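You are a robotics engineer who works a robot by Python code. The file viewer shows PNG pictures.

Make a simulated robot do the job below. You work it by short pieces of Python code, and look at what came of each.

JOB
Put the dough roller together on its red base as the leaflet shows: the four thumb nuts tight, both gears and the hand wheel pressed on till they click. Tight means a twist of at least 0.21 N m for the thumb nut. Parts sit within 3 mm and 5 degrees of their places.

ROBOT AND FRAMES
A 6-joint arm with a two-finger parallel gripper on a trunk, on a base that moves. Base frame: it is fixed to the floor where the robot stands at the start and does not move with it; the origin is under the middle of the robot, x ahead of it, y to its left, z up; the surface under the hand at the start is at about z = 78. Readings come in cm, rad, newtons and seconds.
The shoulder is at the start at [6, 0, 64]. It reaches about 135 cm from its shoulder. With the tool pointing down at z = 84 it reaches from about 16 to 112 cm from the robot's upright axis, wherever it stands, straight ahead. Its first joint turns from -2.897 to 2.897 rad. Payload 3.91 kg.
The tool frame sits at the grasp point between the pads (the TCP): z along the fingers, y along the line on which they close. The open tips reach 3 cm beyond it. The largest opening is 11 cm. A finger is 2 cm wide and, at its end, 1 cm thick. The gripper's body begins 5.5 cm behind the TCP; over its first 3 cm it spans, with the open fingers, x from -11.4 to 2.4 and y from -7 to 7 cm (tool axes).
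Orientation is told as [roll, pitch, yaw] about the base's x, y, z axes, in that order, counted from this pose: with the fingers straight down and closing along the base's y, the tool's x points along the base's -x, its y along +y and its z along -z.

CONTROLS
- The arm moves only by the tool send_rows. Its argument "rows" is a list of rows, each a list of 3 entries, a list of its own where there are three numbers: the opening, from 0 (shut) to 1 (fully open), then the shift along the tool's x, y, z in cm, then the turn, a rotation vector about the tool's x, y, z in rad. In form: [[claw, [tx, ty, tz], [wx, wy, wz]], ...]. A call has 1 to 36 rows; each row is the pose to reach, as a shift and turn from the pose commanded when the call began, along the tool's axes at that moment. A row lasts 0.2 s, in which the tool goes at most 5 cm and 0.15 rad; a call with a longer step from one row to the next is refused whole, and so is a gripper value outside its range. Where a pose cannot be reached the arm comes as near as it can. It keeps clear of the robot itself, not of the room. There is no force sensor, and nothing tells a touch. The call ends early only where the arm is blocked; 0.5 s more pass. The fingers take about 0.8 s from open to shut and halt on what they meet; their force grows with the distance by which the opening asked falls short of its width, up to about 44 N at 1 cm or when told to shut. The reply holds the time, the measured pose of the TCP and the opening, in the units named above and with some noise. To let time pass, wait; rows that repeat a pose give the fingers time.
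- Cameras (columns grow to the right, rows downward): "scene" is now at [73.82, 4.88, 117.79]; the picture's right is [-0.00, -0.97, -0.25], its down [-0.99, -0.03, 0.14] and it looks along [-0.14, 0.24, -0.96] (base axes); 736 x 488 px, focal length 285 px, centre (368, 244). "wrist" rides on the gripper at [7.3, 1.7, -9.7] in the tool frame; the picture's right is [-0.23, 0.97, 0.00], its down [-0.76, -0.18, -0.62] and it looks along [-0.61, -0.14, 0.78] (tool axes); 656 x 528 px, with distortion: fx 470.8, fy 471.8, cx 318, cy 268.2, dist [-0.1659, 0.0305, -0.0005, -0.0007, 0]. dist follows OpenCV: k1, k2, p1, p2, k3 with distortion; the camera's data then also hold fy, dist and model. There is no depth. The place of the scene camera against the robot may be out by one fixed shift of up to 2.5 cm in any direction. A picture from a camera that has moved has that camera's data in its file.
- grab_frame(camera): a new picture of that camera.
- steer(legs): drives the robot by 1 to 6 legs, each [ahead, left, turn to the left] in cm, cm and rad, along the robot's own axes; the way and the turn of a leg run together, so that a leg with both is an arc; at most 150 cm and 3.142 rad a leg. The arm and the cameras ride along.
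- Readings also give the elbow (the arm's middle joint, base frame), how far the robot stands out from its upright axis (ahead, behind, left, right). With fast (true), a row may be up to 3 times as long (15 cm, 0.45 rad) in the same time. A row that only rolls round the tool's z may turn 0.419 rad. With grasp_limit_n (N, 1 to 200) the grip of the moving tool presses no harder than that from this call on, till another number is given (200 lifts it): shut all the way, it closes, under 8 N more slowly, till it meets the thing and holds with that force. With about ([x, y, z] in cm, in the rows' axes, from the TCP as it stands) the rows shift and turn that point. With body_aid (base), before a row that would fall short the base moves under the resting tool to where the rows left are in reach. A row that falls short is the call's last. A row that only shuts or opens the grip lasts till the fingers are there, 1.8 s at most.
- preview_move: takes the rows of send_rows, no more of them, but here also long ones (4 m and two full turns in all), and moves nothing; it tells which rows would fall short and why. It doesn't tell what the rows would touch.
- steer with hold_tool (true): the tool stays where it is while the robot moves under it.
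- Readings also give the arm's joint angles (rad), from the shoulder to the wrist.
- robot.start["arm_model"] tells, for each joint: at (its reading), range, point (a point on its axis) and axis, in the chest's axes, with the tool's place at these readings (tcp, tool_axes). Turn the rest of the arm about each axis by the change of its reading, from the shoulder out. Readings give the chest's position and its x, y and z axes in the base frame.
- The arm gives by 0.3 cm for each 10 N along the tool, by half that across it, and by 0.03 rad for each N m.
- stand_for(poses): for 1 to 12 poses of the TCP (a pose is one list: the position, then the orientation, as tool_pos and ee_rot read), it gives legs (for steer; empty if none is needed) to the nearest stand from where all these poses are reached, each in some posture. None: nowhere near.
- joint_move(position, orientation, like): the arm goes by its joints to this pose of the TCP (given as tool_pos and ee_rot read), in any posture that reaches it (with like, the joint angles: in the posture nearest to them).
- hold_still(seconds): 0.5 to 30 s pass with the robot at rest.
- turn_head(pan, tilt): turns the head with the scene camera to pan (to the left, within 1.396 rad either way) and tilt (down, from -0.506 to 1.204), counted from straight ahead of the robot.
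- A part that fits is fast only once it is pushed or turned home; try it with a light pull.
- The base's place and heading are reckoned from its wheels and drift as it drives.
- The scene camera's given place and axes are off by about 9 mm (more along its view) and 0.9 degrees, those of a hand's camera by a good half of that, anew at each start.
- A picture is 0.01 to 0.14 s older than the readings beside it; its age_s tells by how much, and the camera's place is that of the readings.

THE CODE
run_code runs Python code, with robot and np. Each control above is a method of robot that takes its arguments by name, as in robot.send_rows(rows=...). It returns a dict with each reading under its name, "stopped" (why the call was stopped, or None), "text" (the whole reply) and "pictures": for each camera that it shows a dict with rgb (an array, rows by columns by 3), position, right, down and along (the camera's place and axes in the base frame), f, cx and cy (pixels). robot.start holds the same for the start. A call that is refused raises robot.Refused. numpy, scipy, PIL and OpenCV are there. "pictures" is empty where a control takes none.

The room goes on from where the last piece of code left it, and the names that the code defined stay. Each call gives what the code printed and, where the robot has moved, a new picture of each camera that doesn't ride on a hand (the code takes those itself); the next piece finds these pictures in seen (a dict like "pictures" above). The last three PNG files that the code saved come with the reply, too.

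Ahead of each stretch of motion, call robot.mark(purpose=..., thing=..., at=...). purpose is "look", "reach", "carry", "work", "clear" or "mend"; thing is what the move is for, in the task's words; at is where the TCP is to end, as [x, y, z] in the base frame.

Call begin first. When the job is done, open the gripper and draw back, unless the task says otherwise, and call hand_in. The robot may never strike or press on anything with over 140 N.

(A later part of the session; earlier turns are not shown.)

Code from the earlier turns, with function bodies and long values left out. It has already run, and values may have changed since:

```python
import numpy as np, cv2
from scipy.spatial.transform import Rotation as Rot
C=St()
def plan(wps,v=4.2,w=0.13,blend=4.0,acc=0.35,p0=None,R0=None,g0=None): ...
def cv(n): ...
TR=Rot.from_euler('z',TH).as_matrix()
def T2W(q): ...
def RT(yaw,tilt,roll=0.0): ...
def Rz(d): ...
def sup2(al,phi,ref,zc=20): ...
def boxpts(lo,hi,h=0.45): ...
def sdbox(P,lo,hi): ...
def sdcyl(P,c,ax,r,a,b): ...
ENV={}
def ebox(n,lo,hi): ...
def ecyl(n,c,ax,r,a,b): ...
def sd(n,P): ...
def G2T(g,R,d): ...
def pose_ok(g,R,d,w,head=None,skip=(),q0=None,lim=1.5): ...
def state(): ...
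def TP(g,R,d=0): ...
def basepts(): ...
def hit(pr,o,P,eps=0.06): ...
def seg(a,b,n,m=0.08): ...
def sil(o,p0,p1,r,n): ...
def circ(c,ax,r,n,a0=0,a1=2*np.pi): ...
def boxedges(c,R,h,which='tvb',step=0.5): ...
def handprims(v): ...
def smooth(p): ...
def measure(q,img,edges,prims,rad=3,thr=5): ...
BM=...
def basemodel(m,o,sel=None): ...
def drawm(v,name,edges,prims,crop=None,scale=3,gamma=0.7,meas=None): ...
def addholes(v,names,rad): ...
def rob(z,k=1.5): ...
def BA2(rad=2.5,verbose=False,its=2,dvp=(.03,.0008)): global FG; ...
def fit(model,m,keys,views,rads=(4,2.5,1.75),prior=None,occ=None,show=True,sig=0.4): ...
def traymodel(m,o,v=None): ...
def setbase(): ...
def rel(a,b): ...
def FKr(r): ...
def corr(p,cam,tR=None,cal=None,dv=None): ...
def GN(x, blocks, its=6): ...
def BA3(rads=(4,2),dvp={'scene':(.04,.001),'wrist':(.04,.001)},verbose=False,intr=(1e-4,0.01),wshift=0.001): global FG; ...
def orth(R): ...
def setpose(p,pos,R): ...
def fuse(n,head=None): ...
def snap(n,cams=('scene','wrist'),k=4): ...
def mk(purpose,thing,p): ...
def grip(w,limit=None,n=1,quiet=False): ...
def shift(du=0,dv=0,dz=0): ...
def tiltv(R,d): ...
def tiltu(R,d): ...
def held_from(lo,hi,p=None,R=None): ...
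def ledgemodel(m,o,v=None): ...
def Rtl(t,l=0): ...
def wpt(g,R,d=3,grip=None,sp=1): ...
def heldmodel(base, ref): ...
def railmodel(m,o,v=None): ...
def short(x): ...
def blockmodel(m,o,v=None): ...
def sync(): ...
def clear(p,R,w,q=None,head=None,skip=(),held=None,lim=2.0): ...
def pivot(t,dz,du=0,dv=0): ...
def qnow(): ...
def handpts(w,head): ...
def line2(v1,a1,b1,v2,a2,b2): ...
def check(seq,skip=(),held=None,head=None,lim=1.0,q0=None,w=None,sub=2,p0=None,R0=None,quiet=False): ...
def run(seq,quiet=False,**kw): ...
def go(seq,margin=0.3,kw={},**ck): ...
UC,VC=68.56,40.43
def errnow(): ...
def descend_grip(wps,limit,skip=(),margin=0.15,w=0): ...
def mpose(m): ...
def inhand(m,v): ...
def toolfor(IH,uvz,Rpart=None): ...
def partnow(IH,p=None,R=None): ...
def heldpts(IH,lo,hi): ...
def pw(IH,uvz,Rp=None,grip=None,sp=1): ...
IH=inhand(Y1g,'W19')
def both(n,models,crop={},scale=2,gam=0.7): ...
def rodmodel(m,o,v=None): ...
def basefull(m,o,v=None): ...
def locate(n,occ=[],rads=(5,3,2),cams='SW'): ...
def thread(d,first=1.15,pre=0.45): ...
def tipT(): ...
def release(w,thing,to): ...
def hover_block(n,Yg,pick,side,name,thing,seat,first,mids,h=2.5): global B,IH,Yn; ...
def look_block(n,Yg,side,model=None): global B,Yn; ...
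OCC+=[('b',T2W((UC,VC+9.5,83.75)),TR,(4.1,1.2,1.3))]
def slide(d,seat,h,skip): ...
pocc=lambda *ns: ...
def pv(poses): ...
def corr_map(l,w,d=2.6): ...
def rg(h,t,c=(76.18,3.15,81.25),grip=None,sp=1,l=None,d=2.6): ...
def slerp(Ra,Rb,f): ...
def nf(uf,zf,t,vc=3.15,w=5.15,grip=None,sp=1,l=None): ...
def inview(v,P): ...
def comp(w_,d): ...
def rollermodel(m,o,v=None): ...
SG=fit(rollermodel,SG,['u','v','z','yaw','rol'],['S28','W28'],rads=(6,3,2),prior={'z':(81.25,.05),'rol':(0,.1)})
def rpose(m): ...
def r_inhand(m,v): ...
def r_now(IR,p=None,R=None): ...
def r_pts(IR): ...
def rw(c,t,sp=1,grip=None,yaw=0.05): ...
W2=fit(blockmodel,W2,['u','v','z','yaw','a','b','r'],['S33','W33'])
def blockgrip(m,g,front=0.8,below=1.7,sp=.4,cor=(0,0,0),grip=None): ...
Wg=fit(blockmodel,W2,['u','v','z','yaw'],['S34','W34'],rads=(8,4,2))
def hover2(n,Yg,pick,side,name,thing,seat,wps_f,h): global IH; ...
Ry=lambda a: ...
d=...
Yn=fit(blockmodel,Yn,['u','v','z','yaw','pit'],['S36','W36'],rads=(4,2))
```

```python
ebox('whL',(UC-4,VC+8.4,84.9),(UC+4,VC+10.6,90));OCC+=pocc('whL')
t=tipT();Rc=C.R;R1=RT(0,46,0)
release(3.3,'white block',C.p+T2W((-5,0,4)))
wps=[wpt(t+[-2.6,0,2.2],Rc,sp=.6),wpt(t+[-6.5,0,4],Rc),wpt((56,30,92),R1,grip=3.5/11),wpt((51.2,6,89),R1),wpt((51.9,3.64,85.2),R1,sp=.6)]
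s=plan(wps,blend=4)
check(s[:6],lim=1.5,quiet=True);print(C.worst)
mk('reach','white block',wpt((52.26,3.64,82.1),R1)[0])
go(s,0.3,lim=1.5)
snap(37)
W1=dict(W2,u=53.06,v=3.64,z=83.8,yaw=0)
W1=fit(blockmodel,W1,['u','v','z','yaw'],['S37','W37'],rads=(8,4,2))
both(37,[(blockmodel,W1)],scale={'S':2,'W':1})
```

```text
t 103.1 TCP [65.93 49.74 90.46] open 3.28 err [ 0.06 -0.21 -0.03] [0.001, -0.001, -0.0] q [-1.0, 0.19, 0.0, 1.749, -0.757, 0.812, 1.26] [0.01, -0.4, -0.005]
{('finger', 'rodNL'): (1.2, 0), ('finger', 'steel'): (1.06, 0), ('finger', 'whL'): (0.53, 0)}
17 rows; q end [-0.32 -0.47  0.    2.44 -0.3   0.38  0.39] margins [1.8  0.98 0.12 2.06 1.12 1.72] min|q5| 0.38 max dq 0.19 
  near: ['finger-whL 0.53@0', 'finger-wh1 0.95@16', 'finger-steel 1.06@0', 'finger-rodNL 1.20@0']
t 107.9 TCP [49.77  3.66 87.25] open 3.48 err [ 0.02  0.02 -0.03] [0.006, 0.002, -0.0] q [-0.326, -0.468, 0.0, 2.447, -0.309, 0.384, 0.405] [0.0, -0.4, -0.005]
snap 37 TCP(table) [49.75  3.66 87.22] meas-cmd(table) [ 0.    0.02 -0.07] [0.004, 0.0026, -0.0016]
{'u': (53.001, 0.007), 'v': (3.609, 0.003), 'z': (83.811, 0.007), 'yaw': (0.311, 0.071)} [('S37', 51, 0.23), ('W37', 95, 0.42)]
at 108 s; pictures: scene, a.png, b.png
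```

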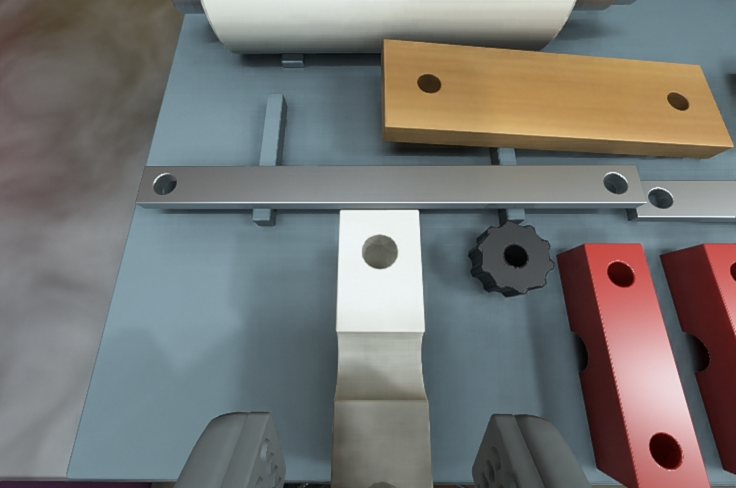

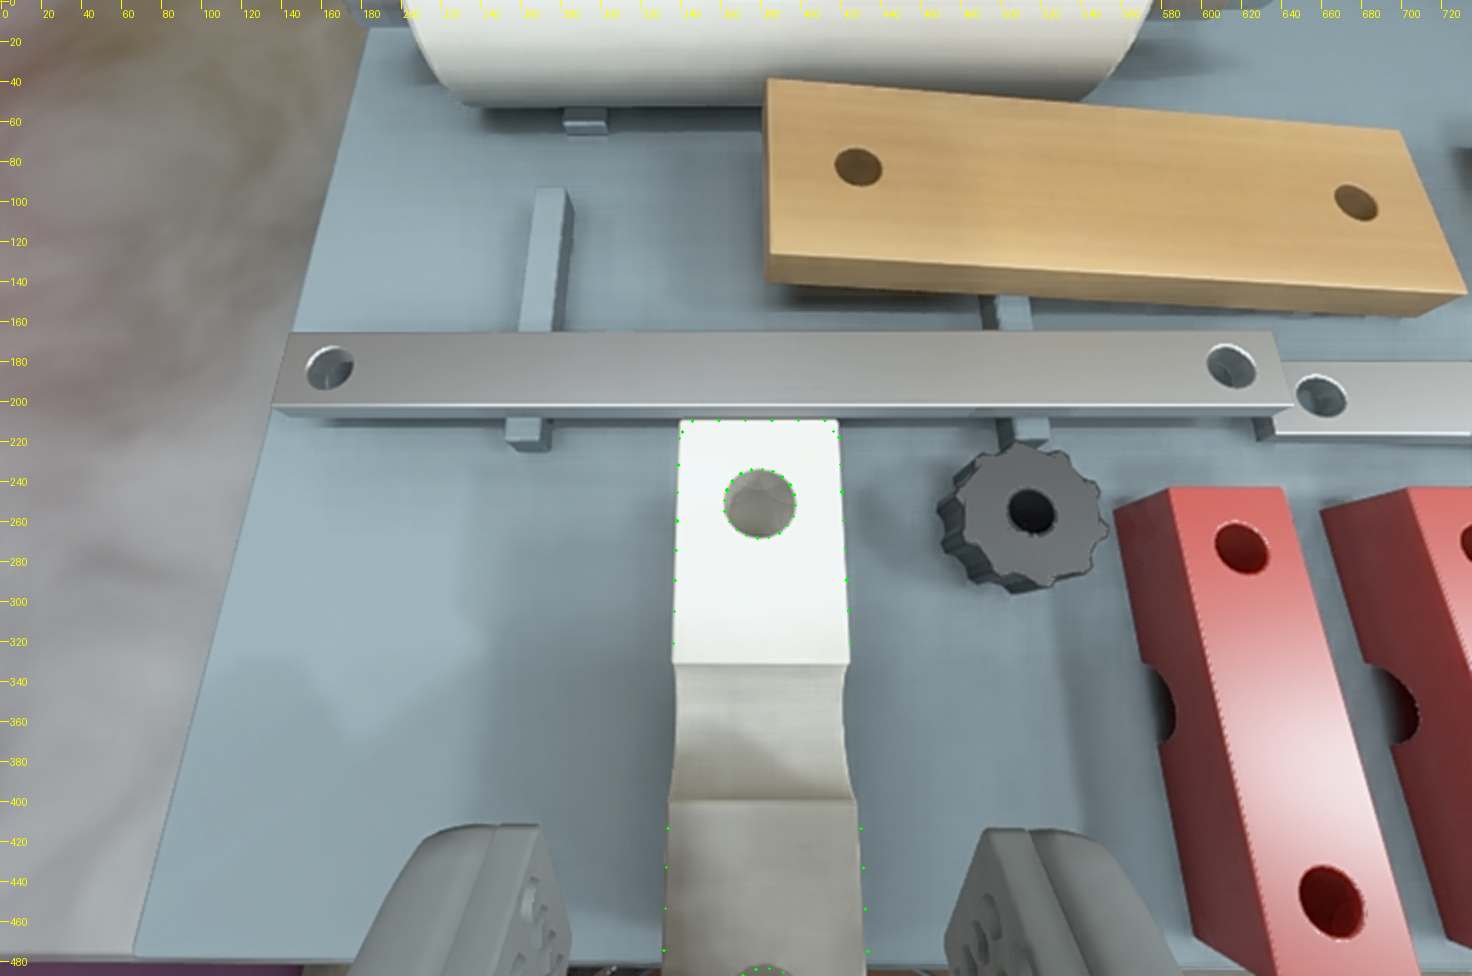

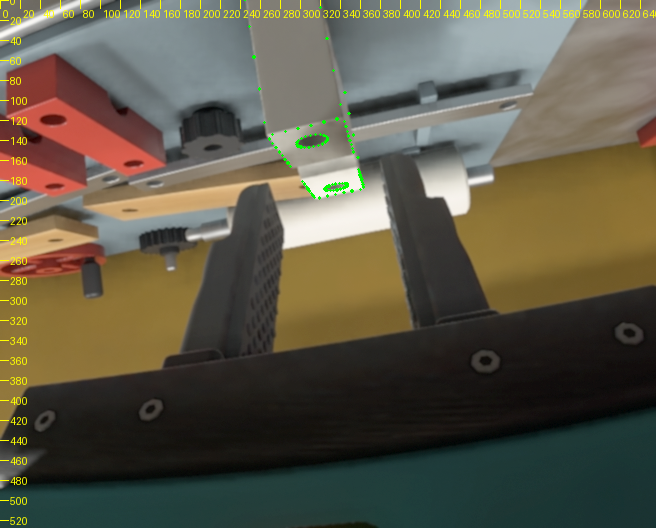

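```python
descend_grip([blockgrip(W1,46,cor=(0.0,-0.02,0.05))],25,skip=(),margin=0.25)
snap(38)
Wg=fit(blockmodel,W1,['u','v','z','yaw'],['S38','W38'],rads=(8,4,2))
assert abs(C.last['opening']-2.2)<0.15 and abs(Wg['z']-83.8)<0.12
d=hover2(39,Wg,'S38',-1,'wh1','white block',84.98,lambda IH:[pw(IH,(53.2,4.2,88.5),Ry(0),sp=.7),pw(IH,(59,18,99.5),Ry(0)),pw(IH,(66,29,101.2),Ry(0))],5.0)
```

```text
3 rows; q end [-0.31 -0.44  0.    2.49 -0.34  0.31  0.43] margins [2.54 1.   0.08 2.52 1.63 2.57] min|q5| 0.31 max dq 0.03 
  near: ['finger-wh1 0.60@2']
t 109.1 TCP [50.12  3.56 84.12] open 3.48 err [ 0.08 -0.01 -0.13] [0.004, 0.004, 0.001] q [-0.318, -0.438, 0.0, 2.487, -0.337, 0.312, 0.428] [0.0, -0.4, -0.005]
t 110.3 TCP [50.15  3.51 84.09] open 2.18 err [ 0.1  -0.06 -0.16] [0.005, -0.001, 0.001] q [-0.316, -0.438, 0.0, 2.489, -0.339, 0.305, 0.429] [0.0, -0.4, -0.005]
snap 38 TCP(table) [50.11  3.53 84.11] meas-cmd(table) [ 0.07 -0.05 -0.14] [0.004, -0.0003, 0.0019]
{'u': (53.057, 0.005), 'v': (3.564, 0.004), 'z': (83.768, 0.005), 'yaw': (0.405, 0.081)} [('S38', 42, 0.19), ('W38', 60, 0.43)]
13 rows; q end [-0.78 -0.06  0.    1.88 -0.66  0.73  0.99] margins [2.08 1.01 0.09 2.2  1.26 2.02] min|q5| 0.32 max dq 0.13 
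  near: ['held-rodNR 0.49@12', 'held-rodFR 0.49@12', 'held-table 1.37@0']
t 114.1 TCP [ 65.69  30.93 100.06] open 2.18 err [ 0.11 -0.03 -0.07] [0.0, 0.002, -0.001] q [-0.784, -0.066, 0.0, 1.883, -0.665, 0.74, 0.988] [0.0, -0.4, -0.005]
snap 39 TCP(table) [ 65.64  30.89 100.11] meas-cmd(table) [ 0.06 -0.06 -0.02] [-0.0004, 0.0025, -0.002]
{'u': (68.576, 0.006), 'v': (30.893, 0.004), 'z': (99.755, 0.006), 'yaw': (-0.009, 0.08), 'pit': (0.16, 0.098), 'rol': (-0.038, 0.15)} [('S39', 42, 0.26), ('W39', 51, 0.51)]
{'u': (68.574, 0.018), 'v': (40.425, 0.01), 'yaw': (0.051, 0.101)} [('S39', 68, 0.5), ('W39', 14, 0.42)]
offset [-0.    0.03] yaw 0.06
at 114 s; pictures: scene, a.png, b.png
```

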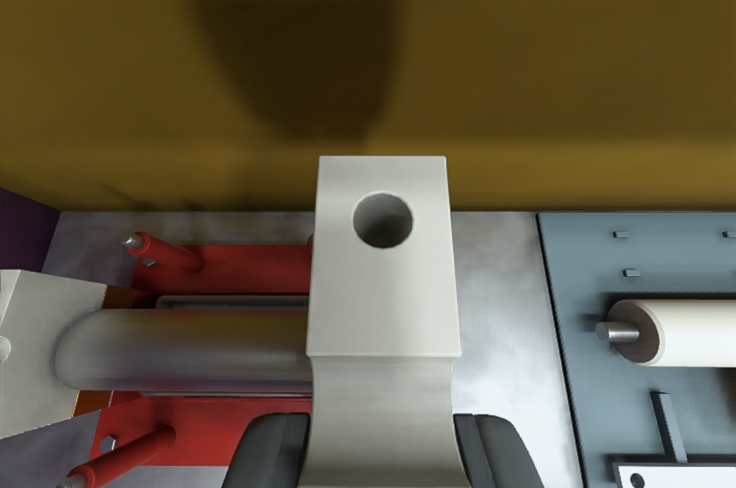

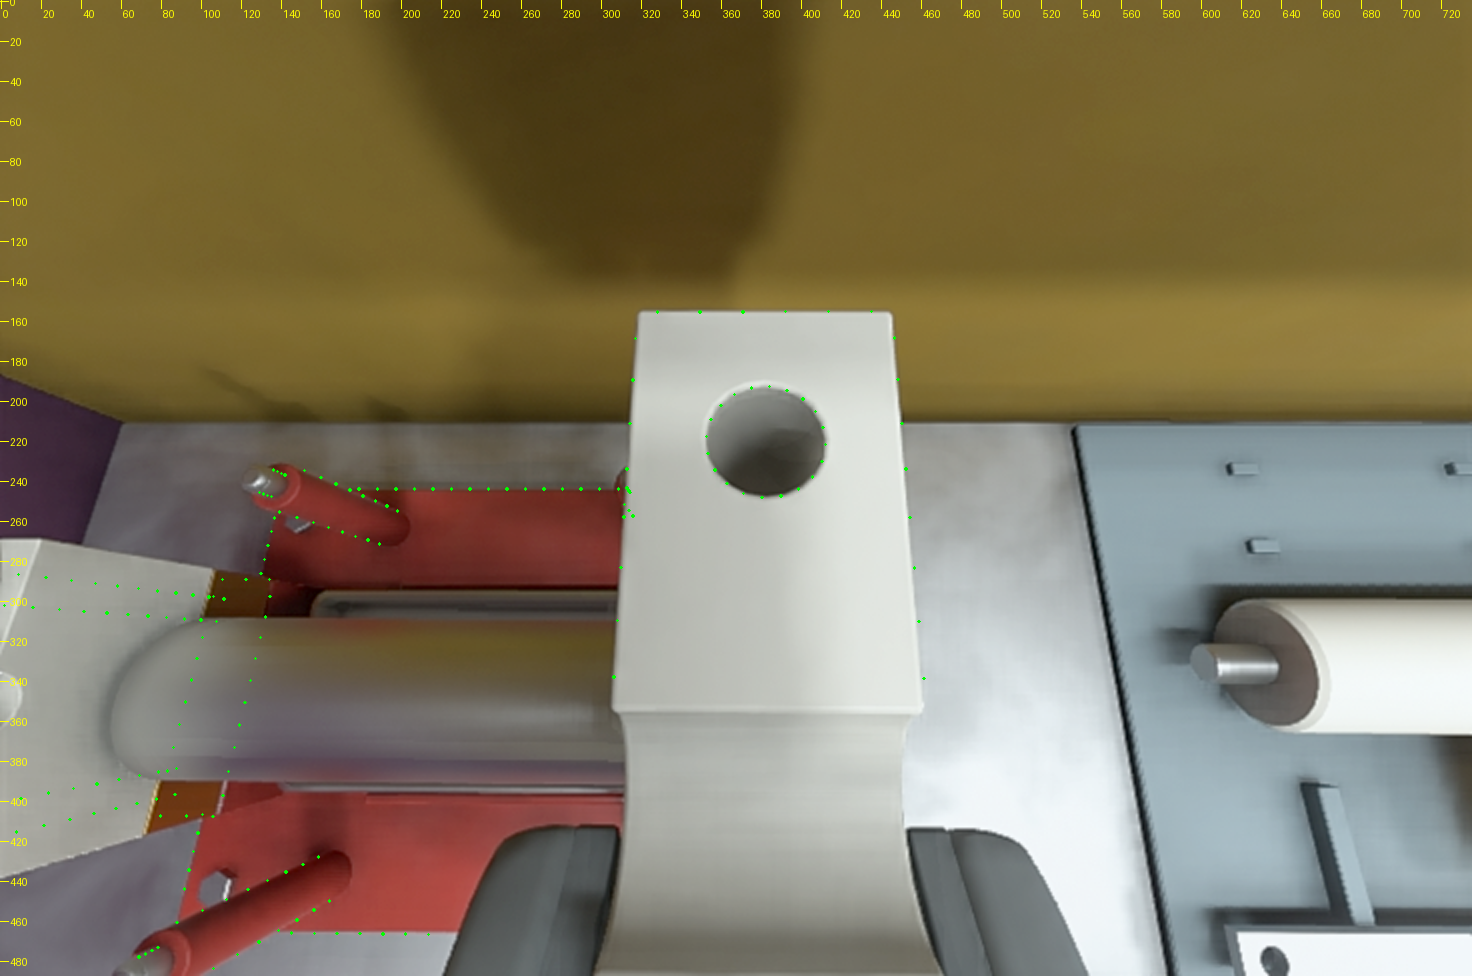

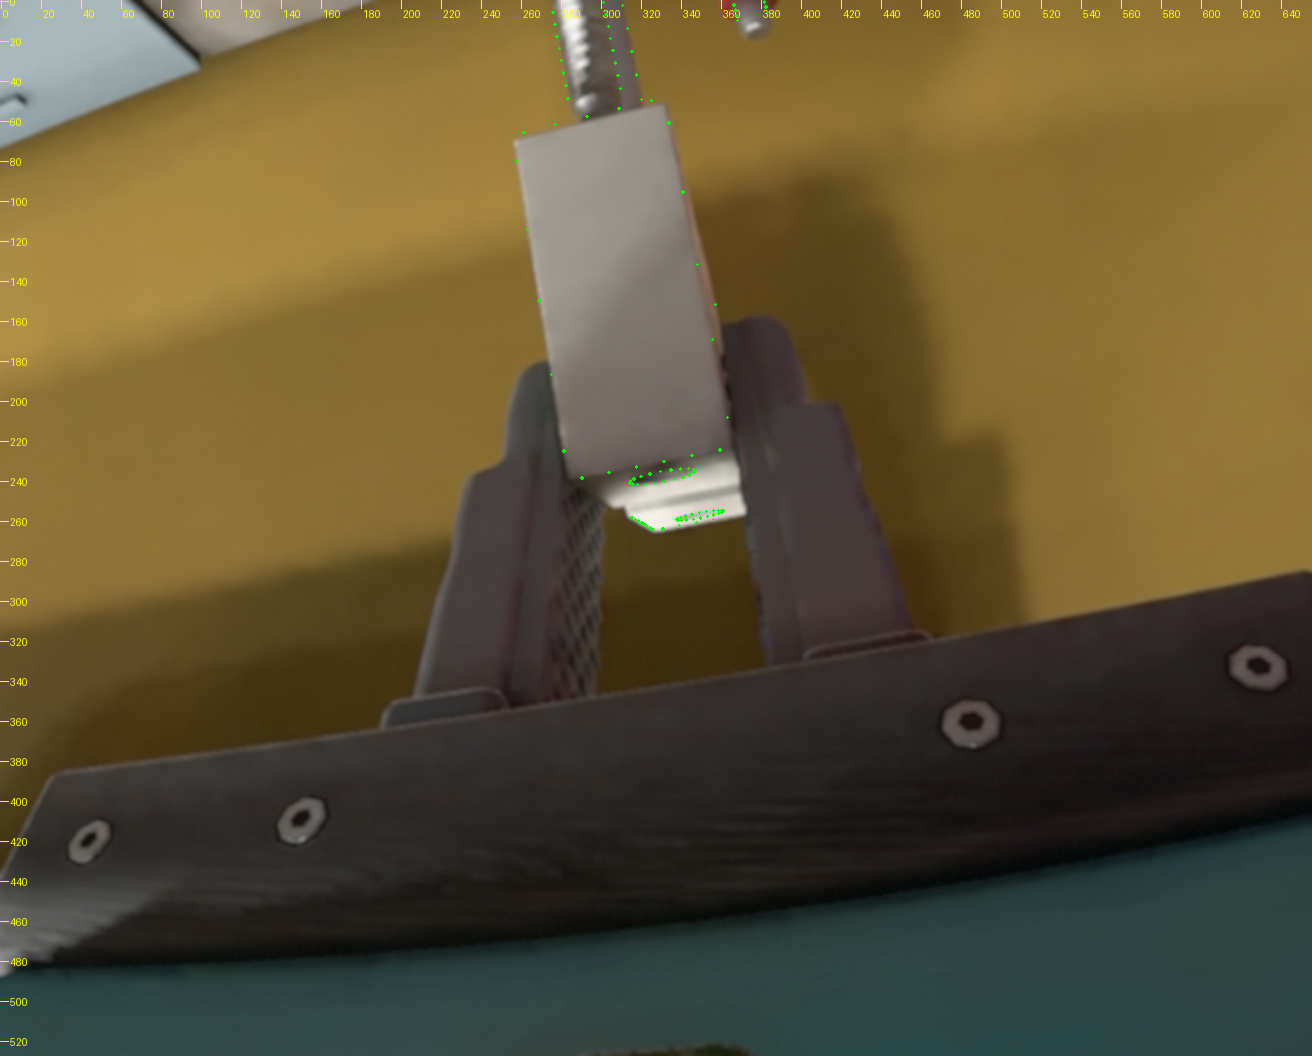

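```python
slide((d[0]-0.03,d[1]+0.02),84.98,5.0,())
snap(40)
Yn=dict(Wg,**partnow(IH));Yn=fit(blockmodel,Yn,['u','v','z','yaw','pit'],['S40','W40'],rads=(4,2))
both(40,[(blockmodel,Yn)],scale=1)
```

```text
t 115.4 TCP [65.62 30.92 98.98] open 2.18 err [ 0.07 -0.09 -0.  ] [0.0, 0.002, -0.001] q [-0.784, -0.063, 0.0, 1.902, -0.681, 0.723, 1.011] [0.0, -0.4, -0.005]
6 rows; q end [-0.78 -0.02  0.    2.02 -0.82  0.6   1.19] margins [2.08 1.41 0.54 2.04 1.29 1.82] min|q5| 0.60 max dq 0.05 
  near: ['finger-steel 0.58@5', 'finger-rodNR 0.60@2']
t 117.1 TCP [65.53 31.12 90.34] open 2.18 err [-0.02  0.11 -0.03] [-0.0, 0.004, -0.004] q [-0.784, -0.023, 0.0, 2.021, -0.819, 0.606, 1.185] [0.0, -0.4, -0.005]
snap 40 TCP(table) [65.55 31.03 90.34] meas-cmd(table) [ 0.01  0.02 -0.03] [-0.0013, 0.0045, -0.0038]
{'u': (68.487, 0.008), 'v': (31.028, 0.004), 'z': (89.995, 0.007), 'yaw': (-0.013, 0.073), 'pit': (0.499, 0.114)} [('S40', 35, 0.48), ('W40', 44, 0.48)]
at 117 s; pictures: scene, a.png, b.png
```

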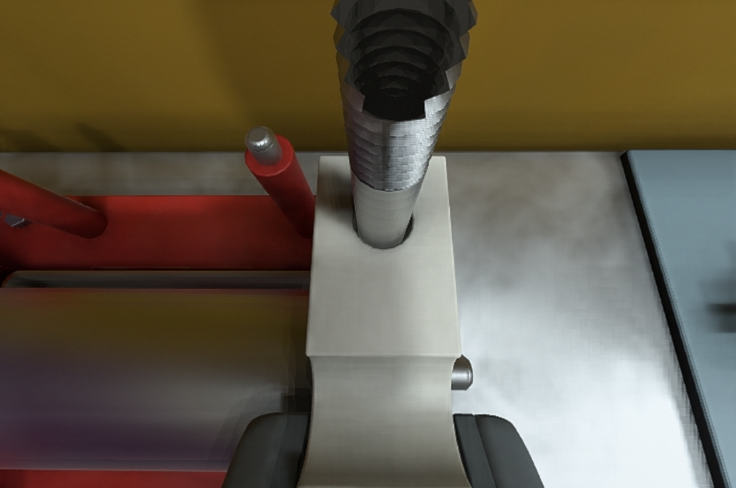

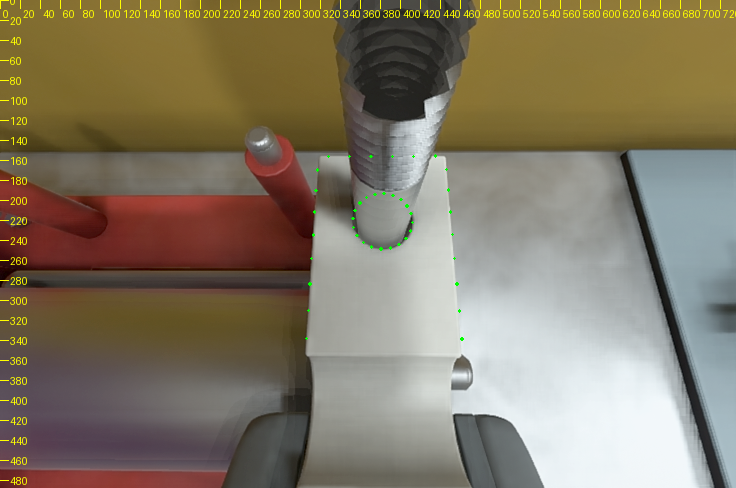

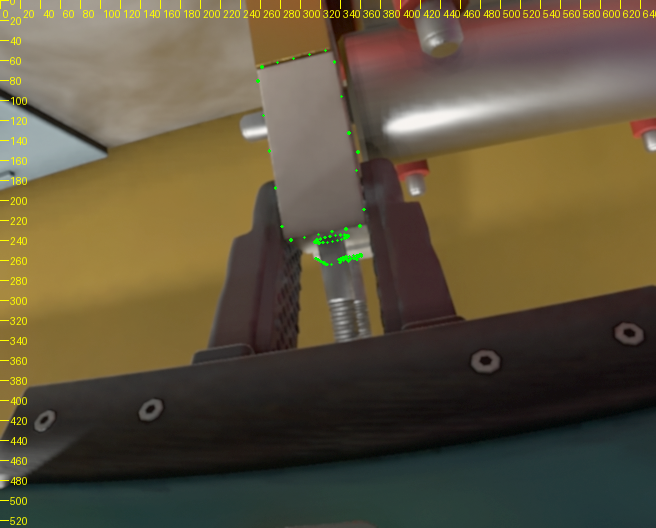

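```python
def platemodel(m,o,v=None):
    R=TR@Rot.from_euler('ZYX',[m['yaw'],m.get('pit',0),m.get('rol',0)],degrees=True).as_matrix();c=T2W((m['u'],m['v'],m['z']));a,b,h=m['a'],m['b'],m['h'];f=lambda x,y,z:c+R@np.array([x,y,z]);E_=[]
    for s in(-1,1):
        for z in (0,-h):
            E_.append(seg(f(-a,s*b,z),f(a,s*b,z),24,0.03));E_.append(seg(f(s*a,-b,z),f(s*a,b,z),8))
        E_.append(circ(f(s*m['x'],m.get('y',0),0),R[:,2],m['r'],20))
    return E_,[('b',f(0,0,-h/2),R,(a,b,h/2))]
WRf=dict(SG,u=69.59,v=3.1,z=81.24,yaw=0,rol=0)
WRf=fit(rollermodel,WRf,['u','v','z','yaw','L'],['S33','S34','W33','S39','W26','W29'],rads=(4,2),occ=[('b',T2W((69.3,-14.4,81.3)),TR,(1.3,4.1,2.6))])
Wb1=dict(u=64.28,v=-4.7,z=80.53,yaw=90,pit=-4.9,rol=0,a=7.5,b=2.5,h=0.7,x=6,r=0.48)
Wb1=fit(platemodel,Wb1,['u','v','z','yaw','pit','a','b','h','r'],['S33','S34','S37','S38'],rads=(5,3,2))
for v,f in (('S37','a.png'),('S33','b.png')):
    o=cv(v)['position'];e,pr=platemodel(Wb1,o);e2,pr2=rollermodel(WRf,o);drawm(v,f,e+e2,pr+pr2,scale=2)
```

```text
{'u': (69.634, 0.004), 'v': (3.203, 0.008), 'z': (81.261, 0.01), 'yaw': (-0.18, 0.032), 'L': (8.118, 0.012)} [('S33', 64, 0.38), ('S34', 27, 0.63), ('W33', 72, 0.23), ('S39', 92, 0.27), ('W26', 41, 1.43), ('W29', 45, 0.51)]
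{'u': (64.211, 0.004), 'v': (-4.681, 0.005), 'z': (80.51, 0.005), 'yaw': (90.075, 0.055), 'pit': (-5.199, 0.051), 'a': (7.862, 0.009), 'b': (2.395, 0.004), 'h': (0.95, 0.01), 'r': (0.536, 0.004)} [('S33', 79, 0.41), ('S34', 46, 0.37), ('S37', 119, 0.4), ('S38', 64, 0.43)]
at 117 s; pictures: a.png, b.png
```

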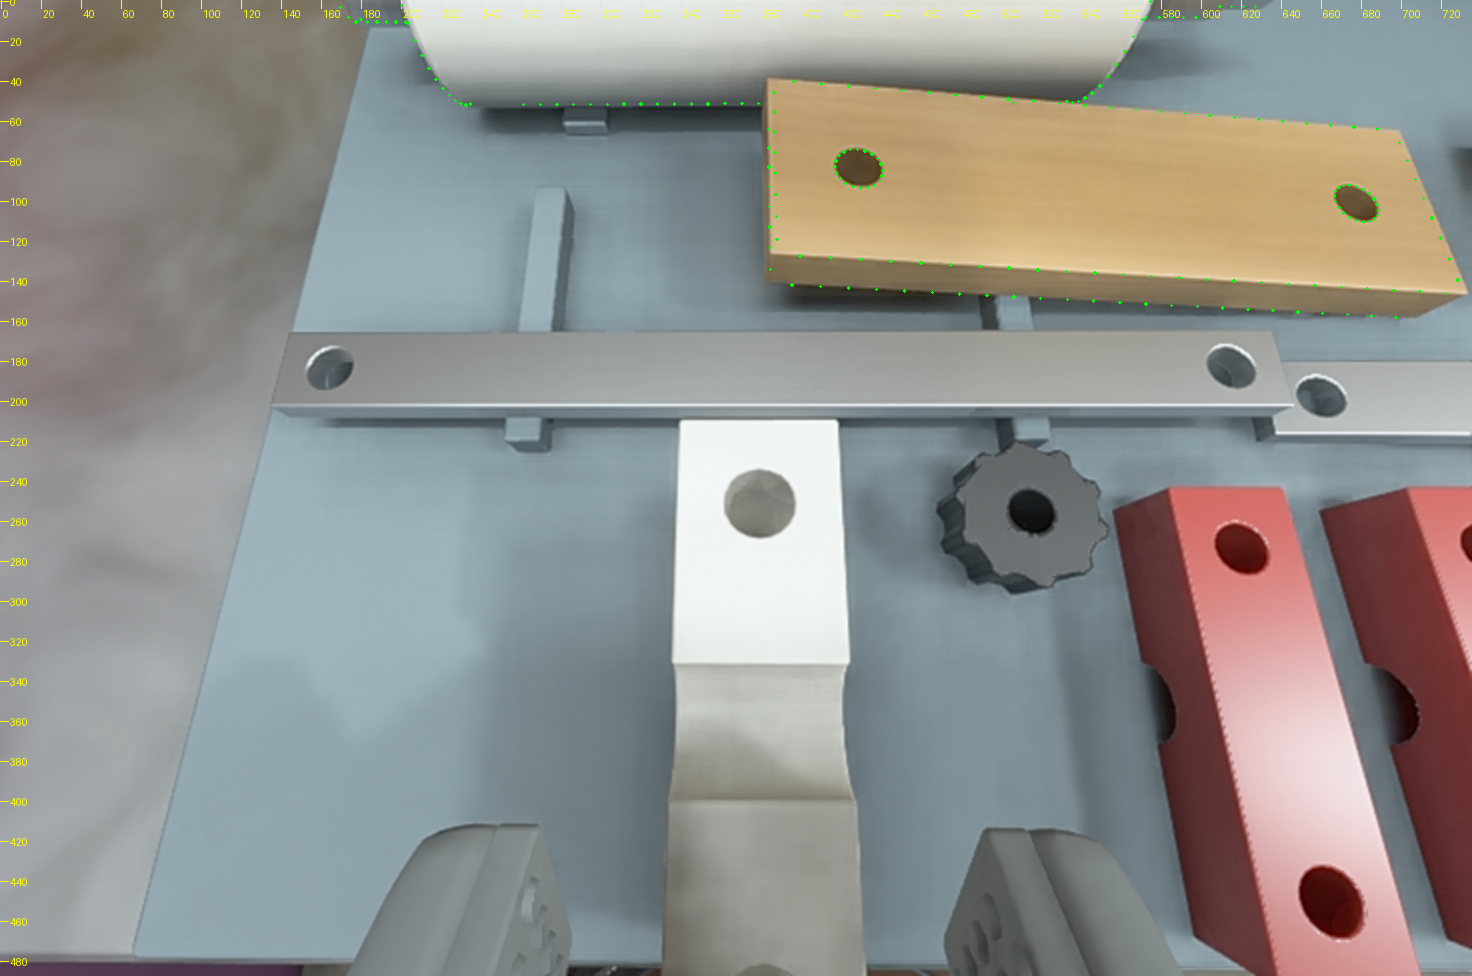

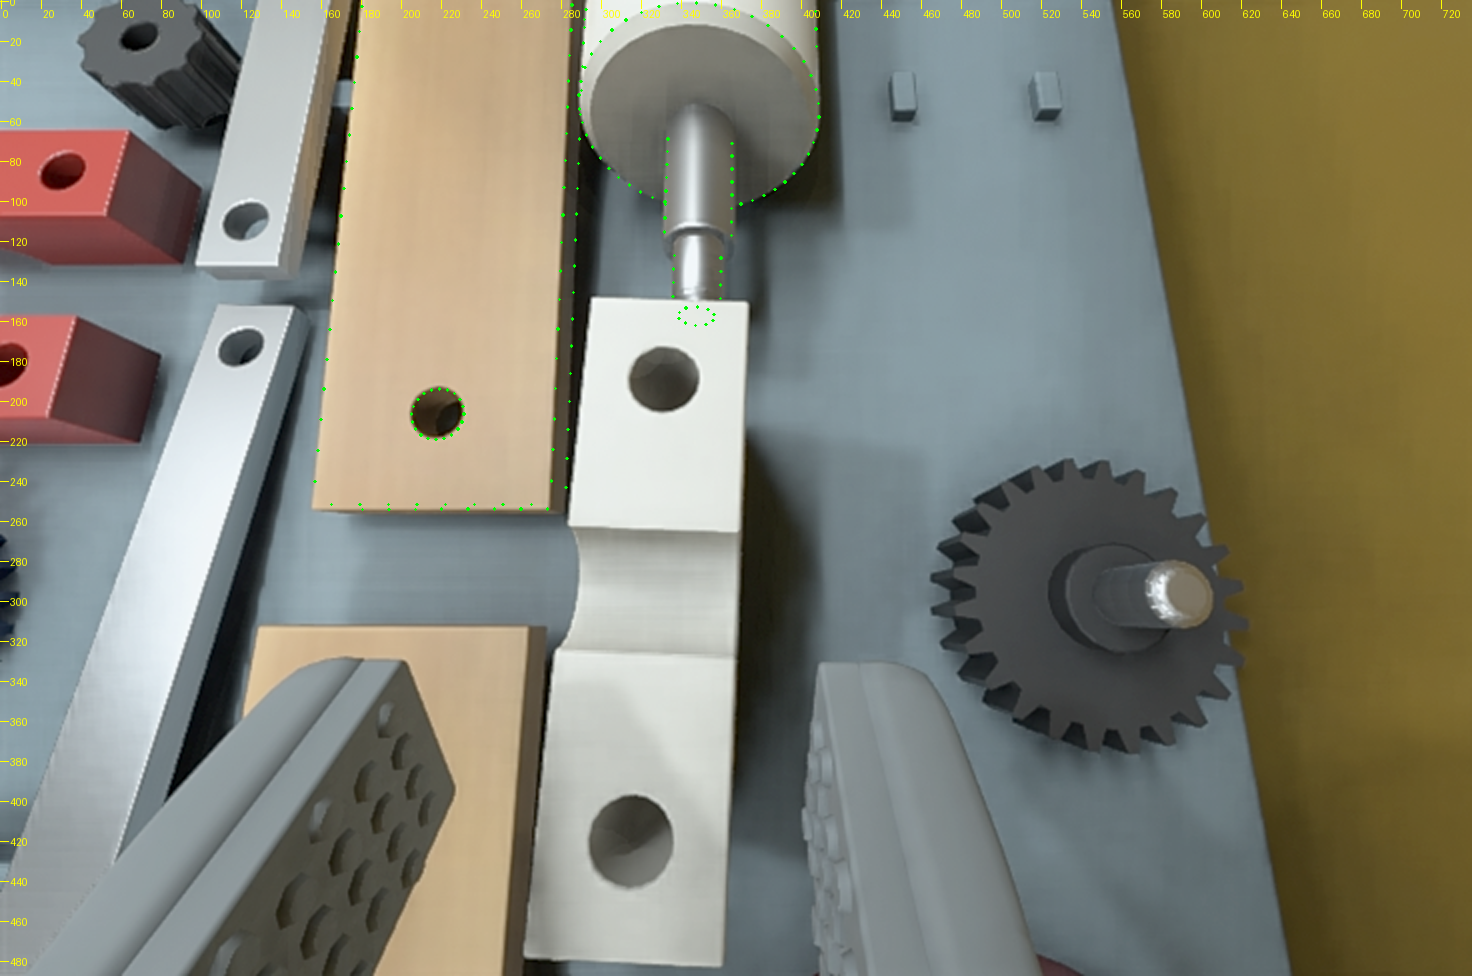

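```python
ebox('whR',(UC-4,VC-10.6,84.9),(UC+4,VC-8.4,90));OCC+=pocc('whR')
ebox('w1',(61.8,-12.6,78.8),(66.65,3.25,81.25));ebox('w2',(61.9,-30.9,79.8),(66.85,-14.95,80.75))
LN=0
t=tipT();Rc=C.R;Rw=Rtl(15,0)
cw=(69.61,4.62,81.25)
release(3.3,'white block',C.p+T2W((-5,0,4)))
wps=[wpt(t+[-2.6,0,2.2],Rc,sp=.6),wpt(t+[-6.5,0,4],Rc),wpt((61,17,92),slerp(Rc,Rw,.5),grip=5/11),rg(8.5,17,cw,grip=5.6/11,d=2.3),rg(4.2,15,cw,sp=.6,d=2.3)]
s=plan(wps,blend=4)
mk('reach','white roller',rg(0,15,cw,d=2.3)[0])
go(s,0.3,lim=1.5)
snap(41)
WRf=dict(SG,u=69.61,v=3.1,z=81.24,yaw=0,rol=0)
WRf=fit(rollermodel,WRf,['u','v','z','yaw'],['S41','W41'],rads=(4,2),prior={'z':(81.24,.03)})
both(41,[(rollermodel,WRf),(platemodel,Wb1)],scale={'S':2,'W':1})
```

```text
t 117.7 TCP [65.64 30.91 90.37] open 3.28 err [ 0.1 -0.1 -0. ] [-0.003, -0.003, -0.005] q [-0.785, -0.023, 0.0, 2.026, -0.834, 0.602, 1.201] [0.0, -0.4, -0.005]
19 rows; q end [-0.26 -0.    0.    1.95 -0.03  0.93 -1.46] margins [2.02 1.26 0.49 2.05 1.05 1.54] min|q5| 0.61 max dq 0.26 
  near: ['finger-whR 0.46@0', 'finger-steel 1.10@0', 'finger-rodNR 1.14@0']
t 122.0 TCP [68.    4.56 87.5 ] open 5.6 err [ 0.08 -0.06 -0.03] [0.0, -0.001, 0.0] q [-0.264, -0.009, 0.0, 1.957, -0.03, 0.929, -1.457] [0.0, -0.4, -0.005]
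snap 41 TCP(table) [67.99  4.55 87.48] meas-cmd(table) [ 0.06 -0.07 -0.05] [0.0012, -0.0014, -0.0005]
{'u': (69.663, 0.003), 'v': (3.16, 0.015), 'z': (81.257, 0.006), 'yaw': (0.026, 0.036)} [('S41', 66, 0.13), ('W41', 80, 0.2)]
at 122 s; pictures: scene, a.png, b.png
```

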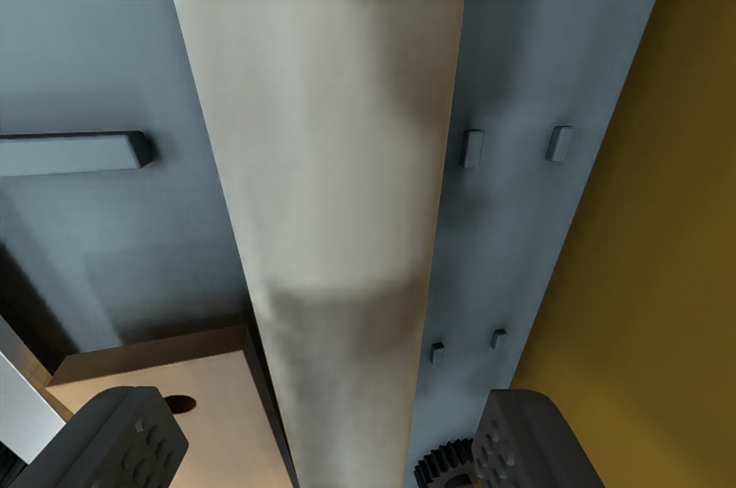

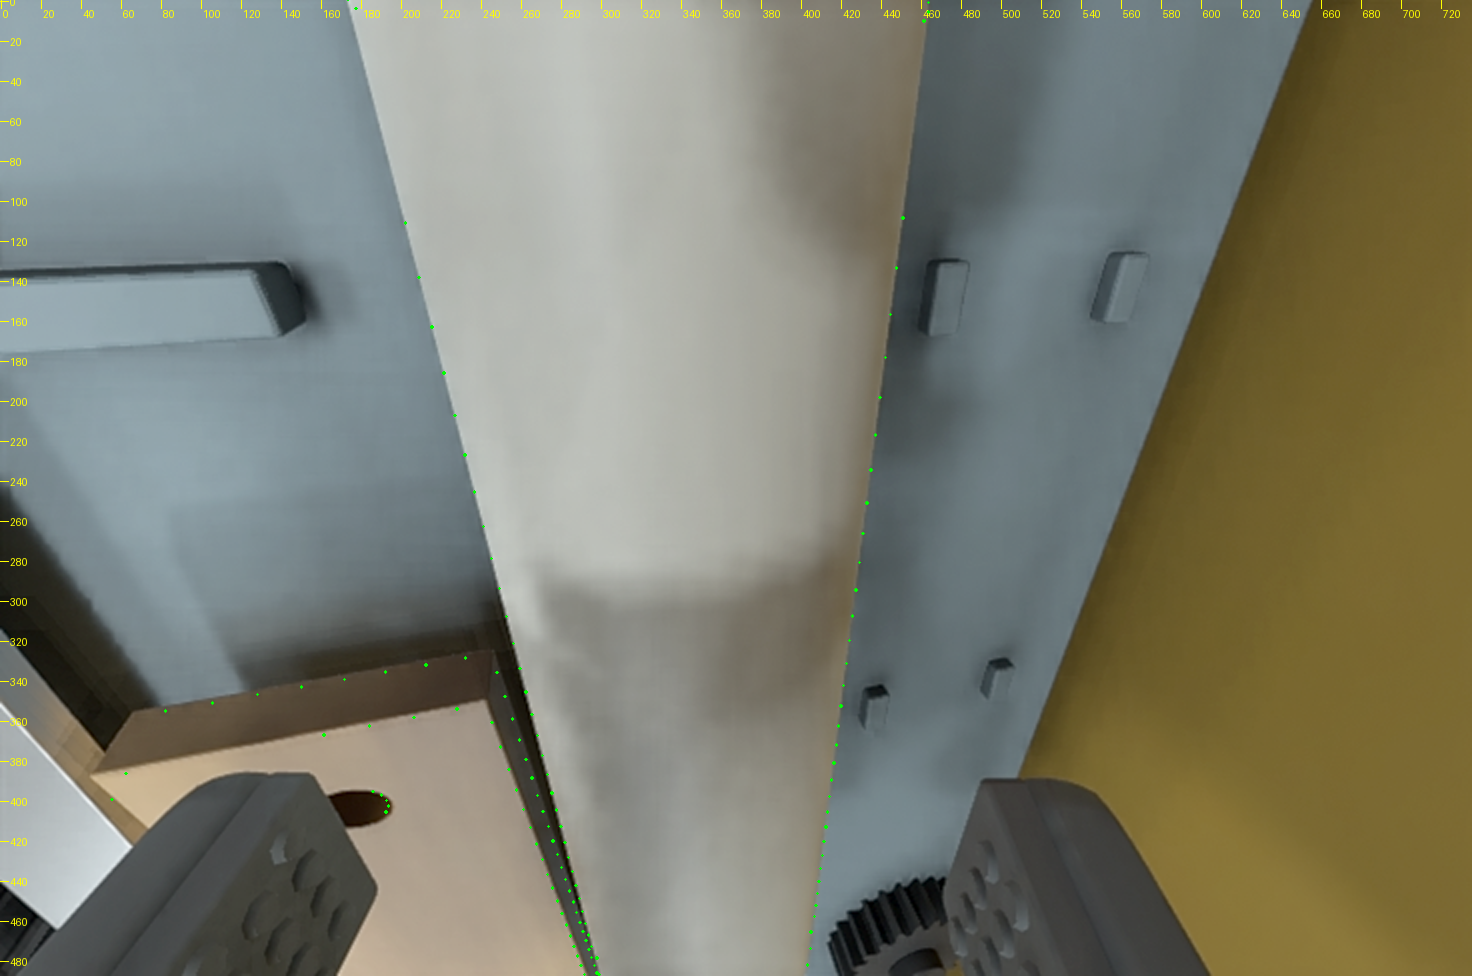

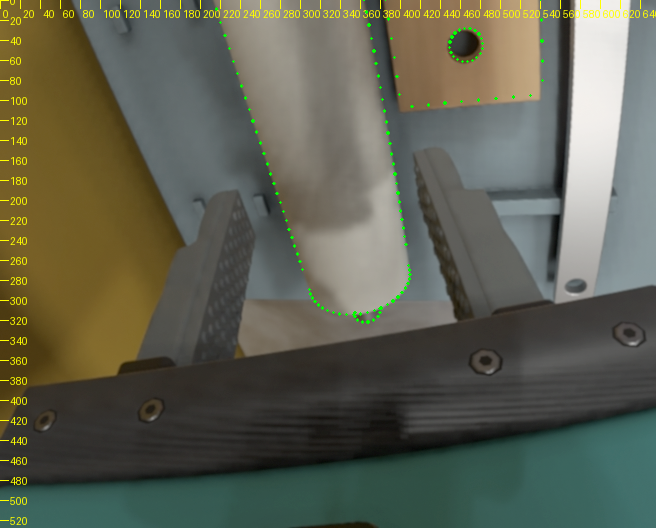

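```python
ebox('w1',(61.8,-12.7,78.8),(66.65,3.38,81.25))
ecyl('white',(69.65,81.25),1,2.4,3.12-8.2,3.12+8.2)
cw=(69.65-0.04,4.85,81.25+0.05)
descend_grip([rg(0,15,cw,sp=.4,d=2.3)],200,margin=0.25)
snap(42)
WG=dict(WRf,v=3.12,L=8.04)
WG=fit(rollermodel,WG,['u','z','yaw','rol'],['S42','W42'],rads=(5,3,2),prior={'z':(81.25,.05),'rol':(0,.1)})
IR=r_inhand(WG,'W42');HR=r_pts(IR);print(IR)
ENV.pop('white');ENV.pop('whiteax')
wps=[rw((69.6,3.3,84.5),17,.4),rw((68.8,8,92),28,.8),rw((68.6,15,98.2),33,.8),rw((UC,VC-3,98.2),33,.8),rw((UC,VC,97.2),33,.5),rw((UC,VC,93.4),33,.45)]
s=plan(wps,blend=4,acc=0.25)
check(s,w=4.75,held=HR,lim=1.4)
both(42,[(rollermodel,WG)],scale=1)
```

```text
4 rows; q end [-0.26  0.04  0.    1.98 -0.03  0.86 -1.45] margins [2.6  1.47 0.58 2.83 1.08 1.55] min|q5| 0.86 max dq 0.02 
  near: ['finger-white 0.37@2', 'finger-w1 0.39@2', 'finger-mat 0.79@3']
t 123.4 TCP [69.11  4.79 83.31] open 5.6 err [ 0.09 -0.06 -0.21] [-0.0, 0.001, 0.0] q [-0.265, 0.033, 0.0, 1.988, -0.031, 0.857, -1.452] [0.0, -0.4, -0.005]
t 124.4 TCP [69.11  4.79 83.3 ] open 4.73 err [ 0.09 -0.06 -0.22] [0.002, 0.004, -0.002] q [-0.265, 0.033, 0.0, 1.986, -0.031, 0.86, -1.452] [0.0, -0.4, -0.005]
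snap 42 TCP(table) [69.11  4.77 83.37] meas-cmd(table) [ 0.1  -0.08 -0.16] [0.0015, 0.0027, -0.0009]
{'u': (69.699, 0.009), 'z': (81.169, 0.02), 'yaw': (-0.098, 0.087), 'rol': (0.031, 0.096)} [('S42', 0, None), ('W42', 35, 0.16)]
(array([ 1.66, -0.01,  2.27]), array([-1., -0.,  0.]))
20 rows; q end [-0.87  0.13  0.    1.7  -0.46  0.91 -0.65] margins [1.99 1.37 0.59 2.4  1.04 1.55] min|q5| 0.81 max dq 0.07 
  near: ['finger-w1 0.48@0', 'held-mat 0.56@0', 'held-w1 0.64@0', 'held-rodNR 0.94@18', 'held-rodFR 0.94@18', 'held-rodNL 0.94@18', 'held-rodFL 0.94@18', 'held-whL 1.02@19', 'held-whR 1.02@19', 'held-table 1.31@0', 'finger-mat 1.33@0', 'rail-ledge 1.39@9']
at 124 s; pictures: scene, a.png, b.png
```

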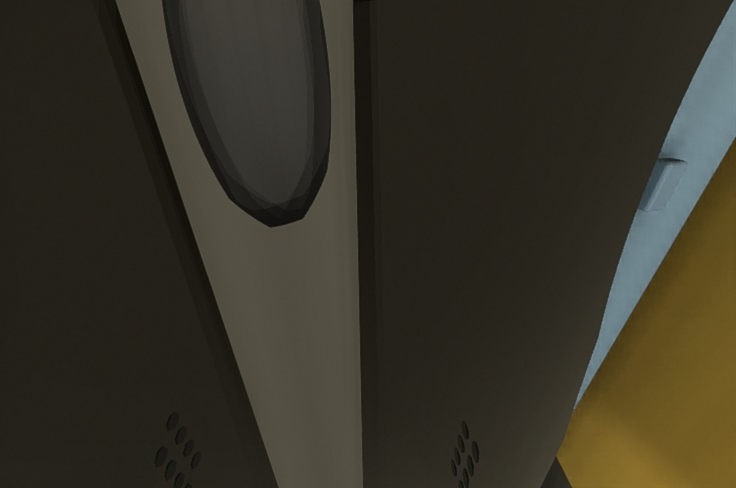

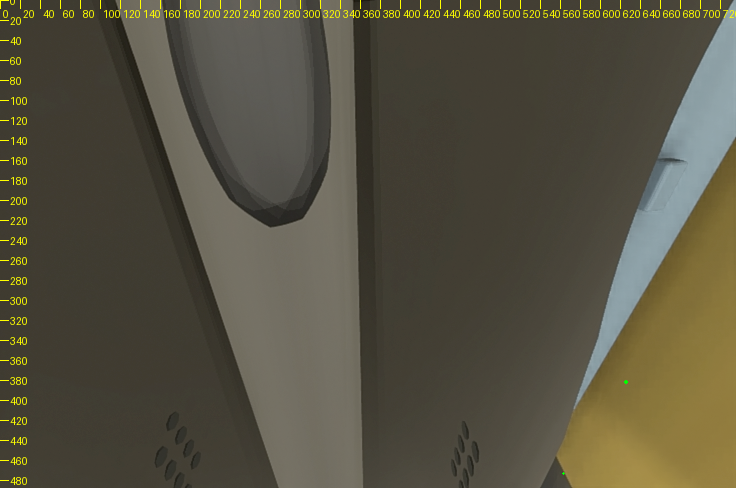

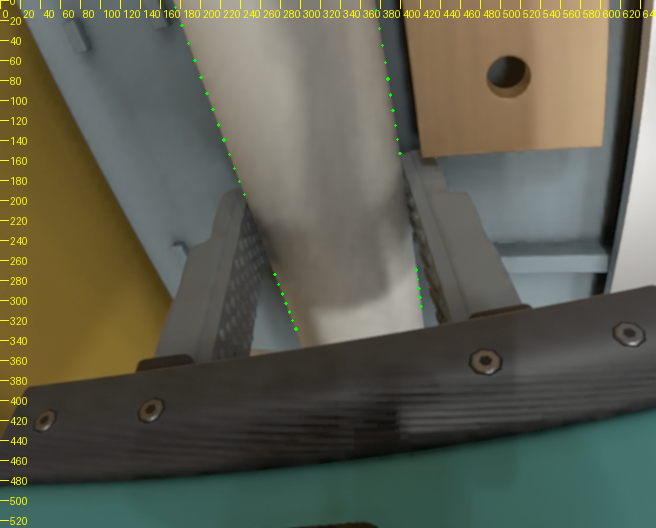

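```python
WG0=dict(WG)
IRw=r_inhand(WG0,'W42')
WG=dict(WG,z=81.23,rol=0)
WG=fit(rollermodel,WG,['u','yaw'],['W42'],rads=(3,2))
IR=r_inhand(WG,'W42');HR=r_pts(IR);print(IR)
wps=[rw((69.7,3.2,84.5),17,.4),rw((68.8,8,92),28,.8),rw((68.6,15,98.3),33,.8),rw((UC,VC-3,98.3),33,.8),rw((UC,VC,97.2),33,.5),rw((UC-0.05,VC+0.05,93.4),33,.45)]
s=plan(wps,blend=4,acc=0.25)
mk('carry','white roller',rw((UC,VC,90),33)[0])
go(s,0.4,w=4.75,held=HR,lim=1.4)
snap(43)
Sn=dict(WG,**r_now(IRw));print(r_now(IRw),r_now(IR))
Sn=fit(rollermodel,Sn,['u','z','yaw','rol'],['W43'],rads=(6,3,2),prior={'z':(Sn['z'],.05)})
ro=rollermodel(Sn,np.zeros(3))[1]
B43=fit(basefull,dict(BM),['u','v','yaw'],['W43'],occ=OCC+ro,rads=(8,4,2),prior={'yaw':(0.05,0.1)})
both(43,[(rollermodel,Sn),(basefull,B43),(blockmodel,dict(Wg,u=UC,v=VC-9.5,z=89.98,yaw=0)),(blockmodel,dict(Wg,u=UC,v=VC+9.5,z=89.98,yaw=0))],scale={'S':1,'W':2})
```

```text
{'u': (69.667, 0.006), 'yaw': (-0.2, 0.082)} [('W42', 35, 0.26)]
(array([1.66, 0.01, 2.21]), array([-1., -0.,  0.]))
20 rows; q end [-0.87  0.13  0.    1.7  -0.46  0.9  -0.65] margins [1.99 1.37 0.59 2.4  1.04 1.55] min|q5| 0.81 max dq 0.07 
  near: ['finger-w1 0.47@0', 'held-w1 0.61@0', 'held-mat 0.62@0', 'held-rodNL 0.88@19', 'held-rodFL 0.91@19', 'held-rodNR 0.97@18', 'held-rodFR 0.99@18', 'held-whL 1.01@19', 'held-whR 1.03@19', 'rail-ledge 1.32@9', 'finger-mat 1.33@0', 'held-table 1.37@0']
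t 129.0 TCP [67.37 42.   95.25] open 4.73 err [ 0.06 -0.13 -0.  ] [-0.001, -0.002, 0.0] q [-0.874, 0.12, 0.0, 1.71, -0.469, 0.902, -0.646] [0.0, -0.4, -0.005]
snap 43 TCP(table) [67.38 42.03 95.25] meas-cmd(table) [ 0.07 -0.1  -0.01] [-0.0004, -0.002, -0.001]
{'u': np.float64(68.63065172345601), 'v': np.float64(40.37708551619123), 'z': np.float64(93.34767996855118), 'yaw': np.float64(0.09619355987548175), 'rol': np.float64(-0.028326893808892174)} {'u': np.float64(68.58123921057835), 'v': np.float64(40.3770040524819), 'z': np.float64(93.39556661423718), 'yaw': np.float64(-0.009941595328676884), 'rol': np.float64(-0.02554901417283192)}
{'u': (68.641, 0.017), 'z': (93.337, 0.018), 'yaw': (-0.455, 0.322), 'rol': (-0.44, 0.317)} [('W43', 35, 0.11)]
{'u': (68.536, 0.014), 'v': (40.471, 0.03), 'yaw': (0.058, 0.093)} [('W43', 31, 0.41)]
at 129 s; pictures: scene, a.png, b.png
```

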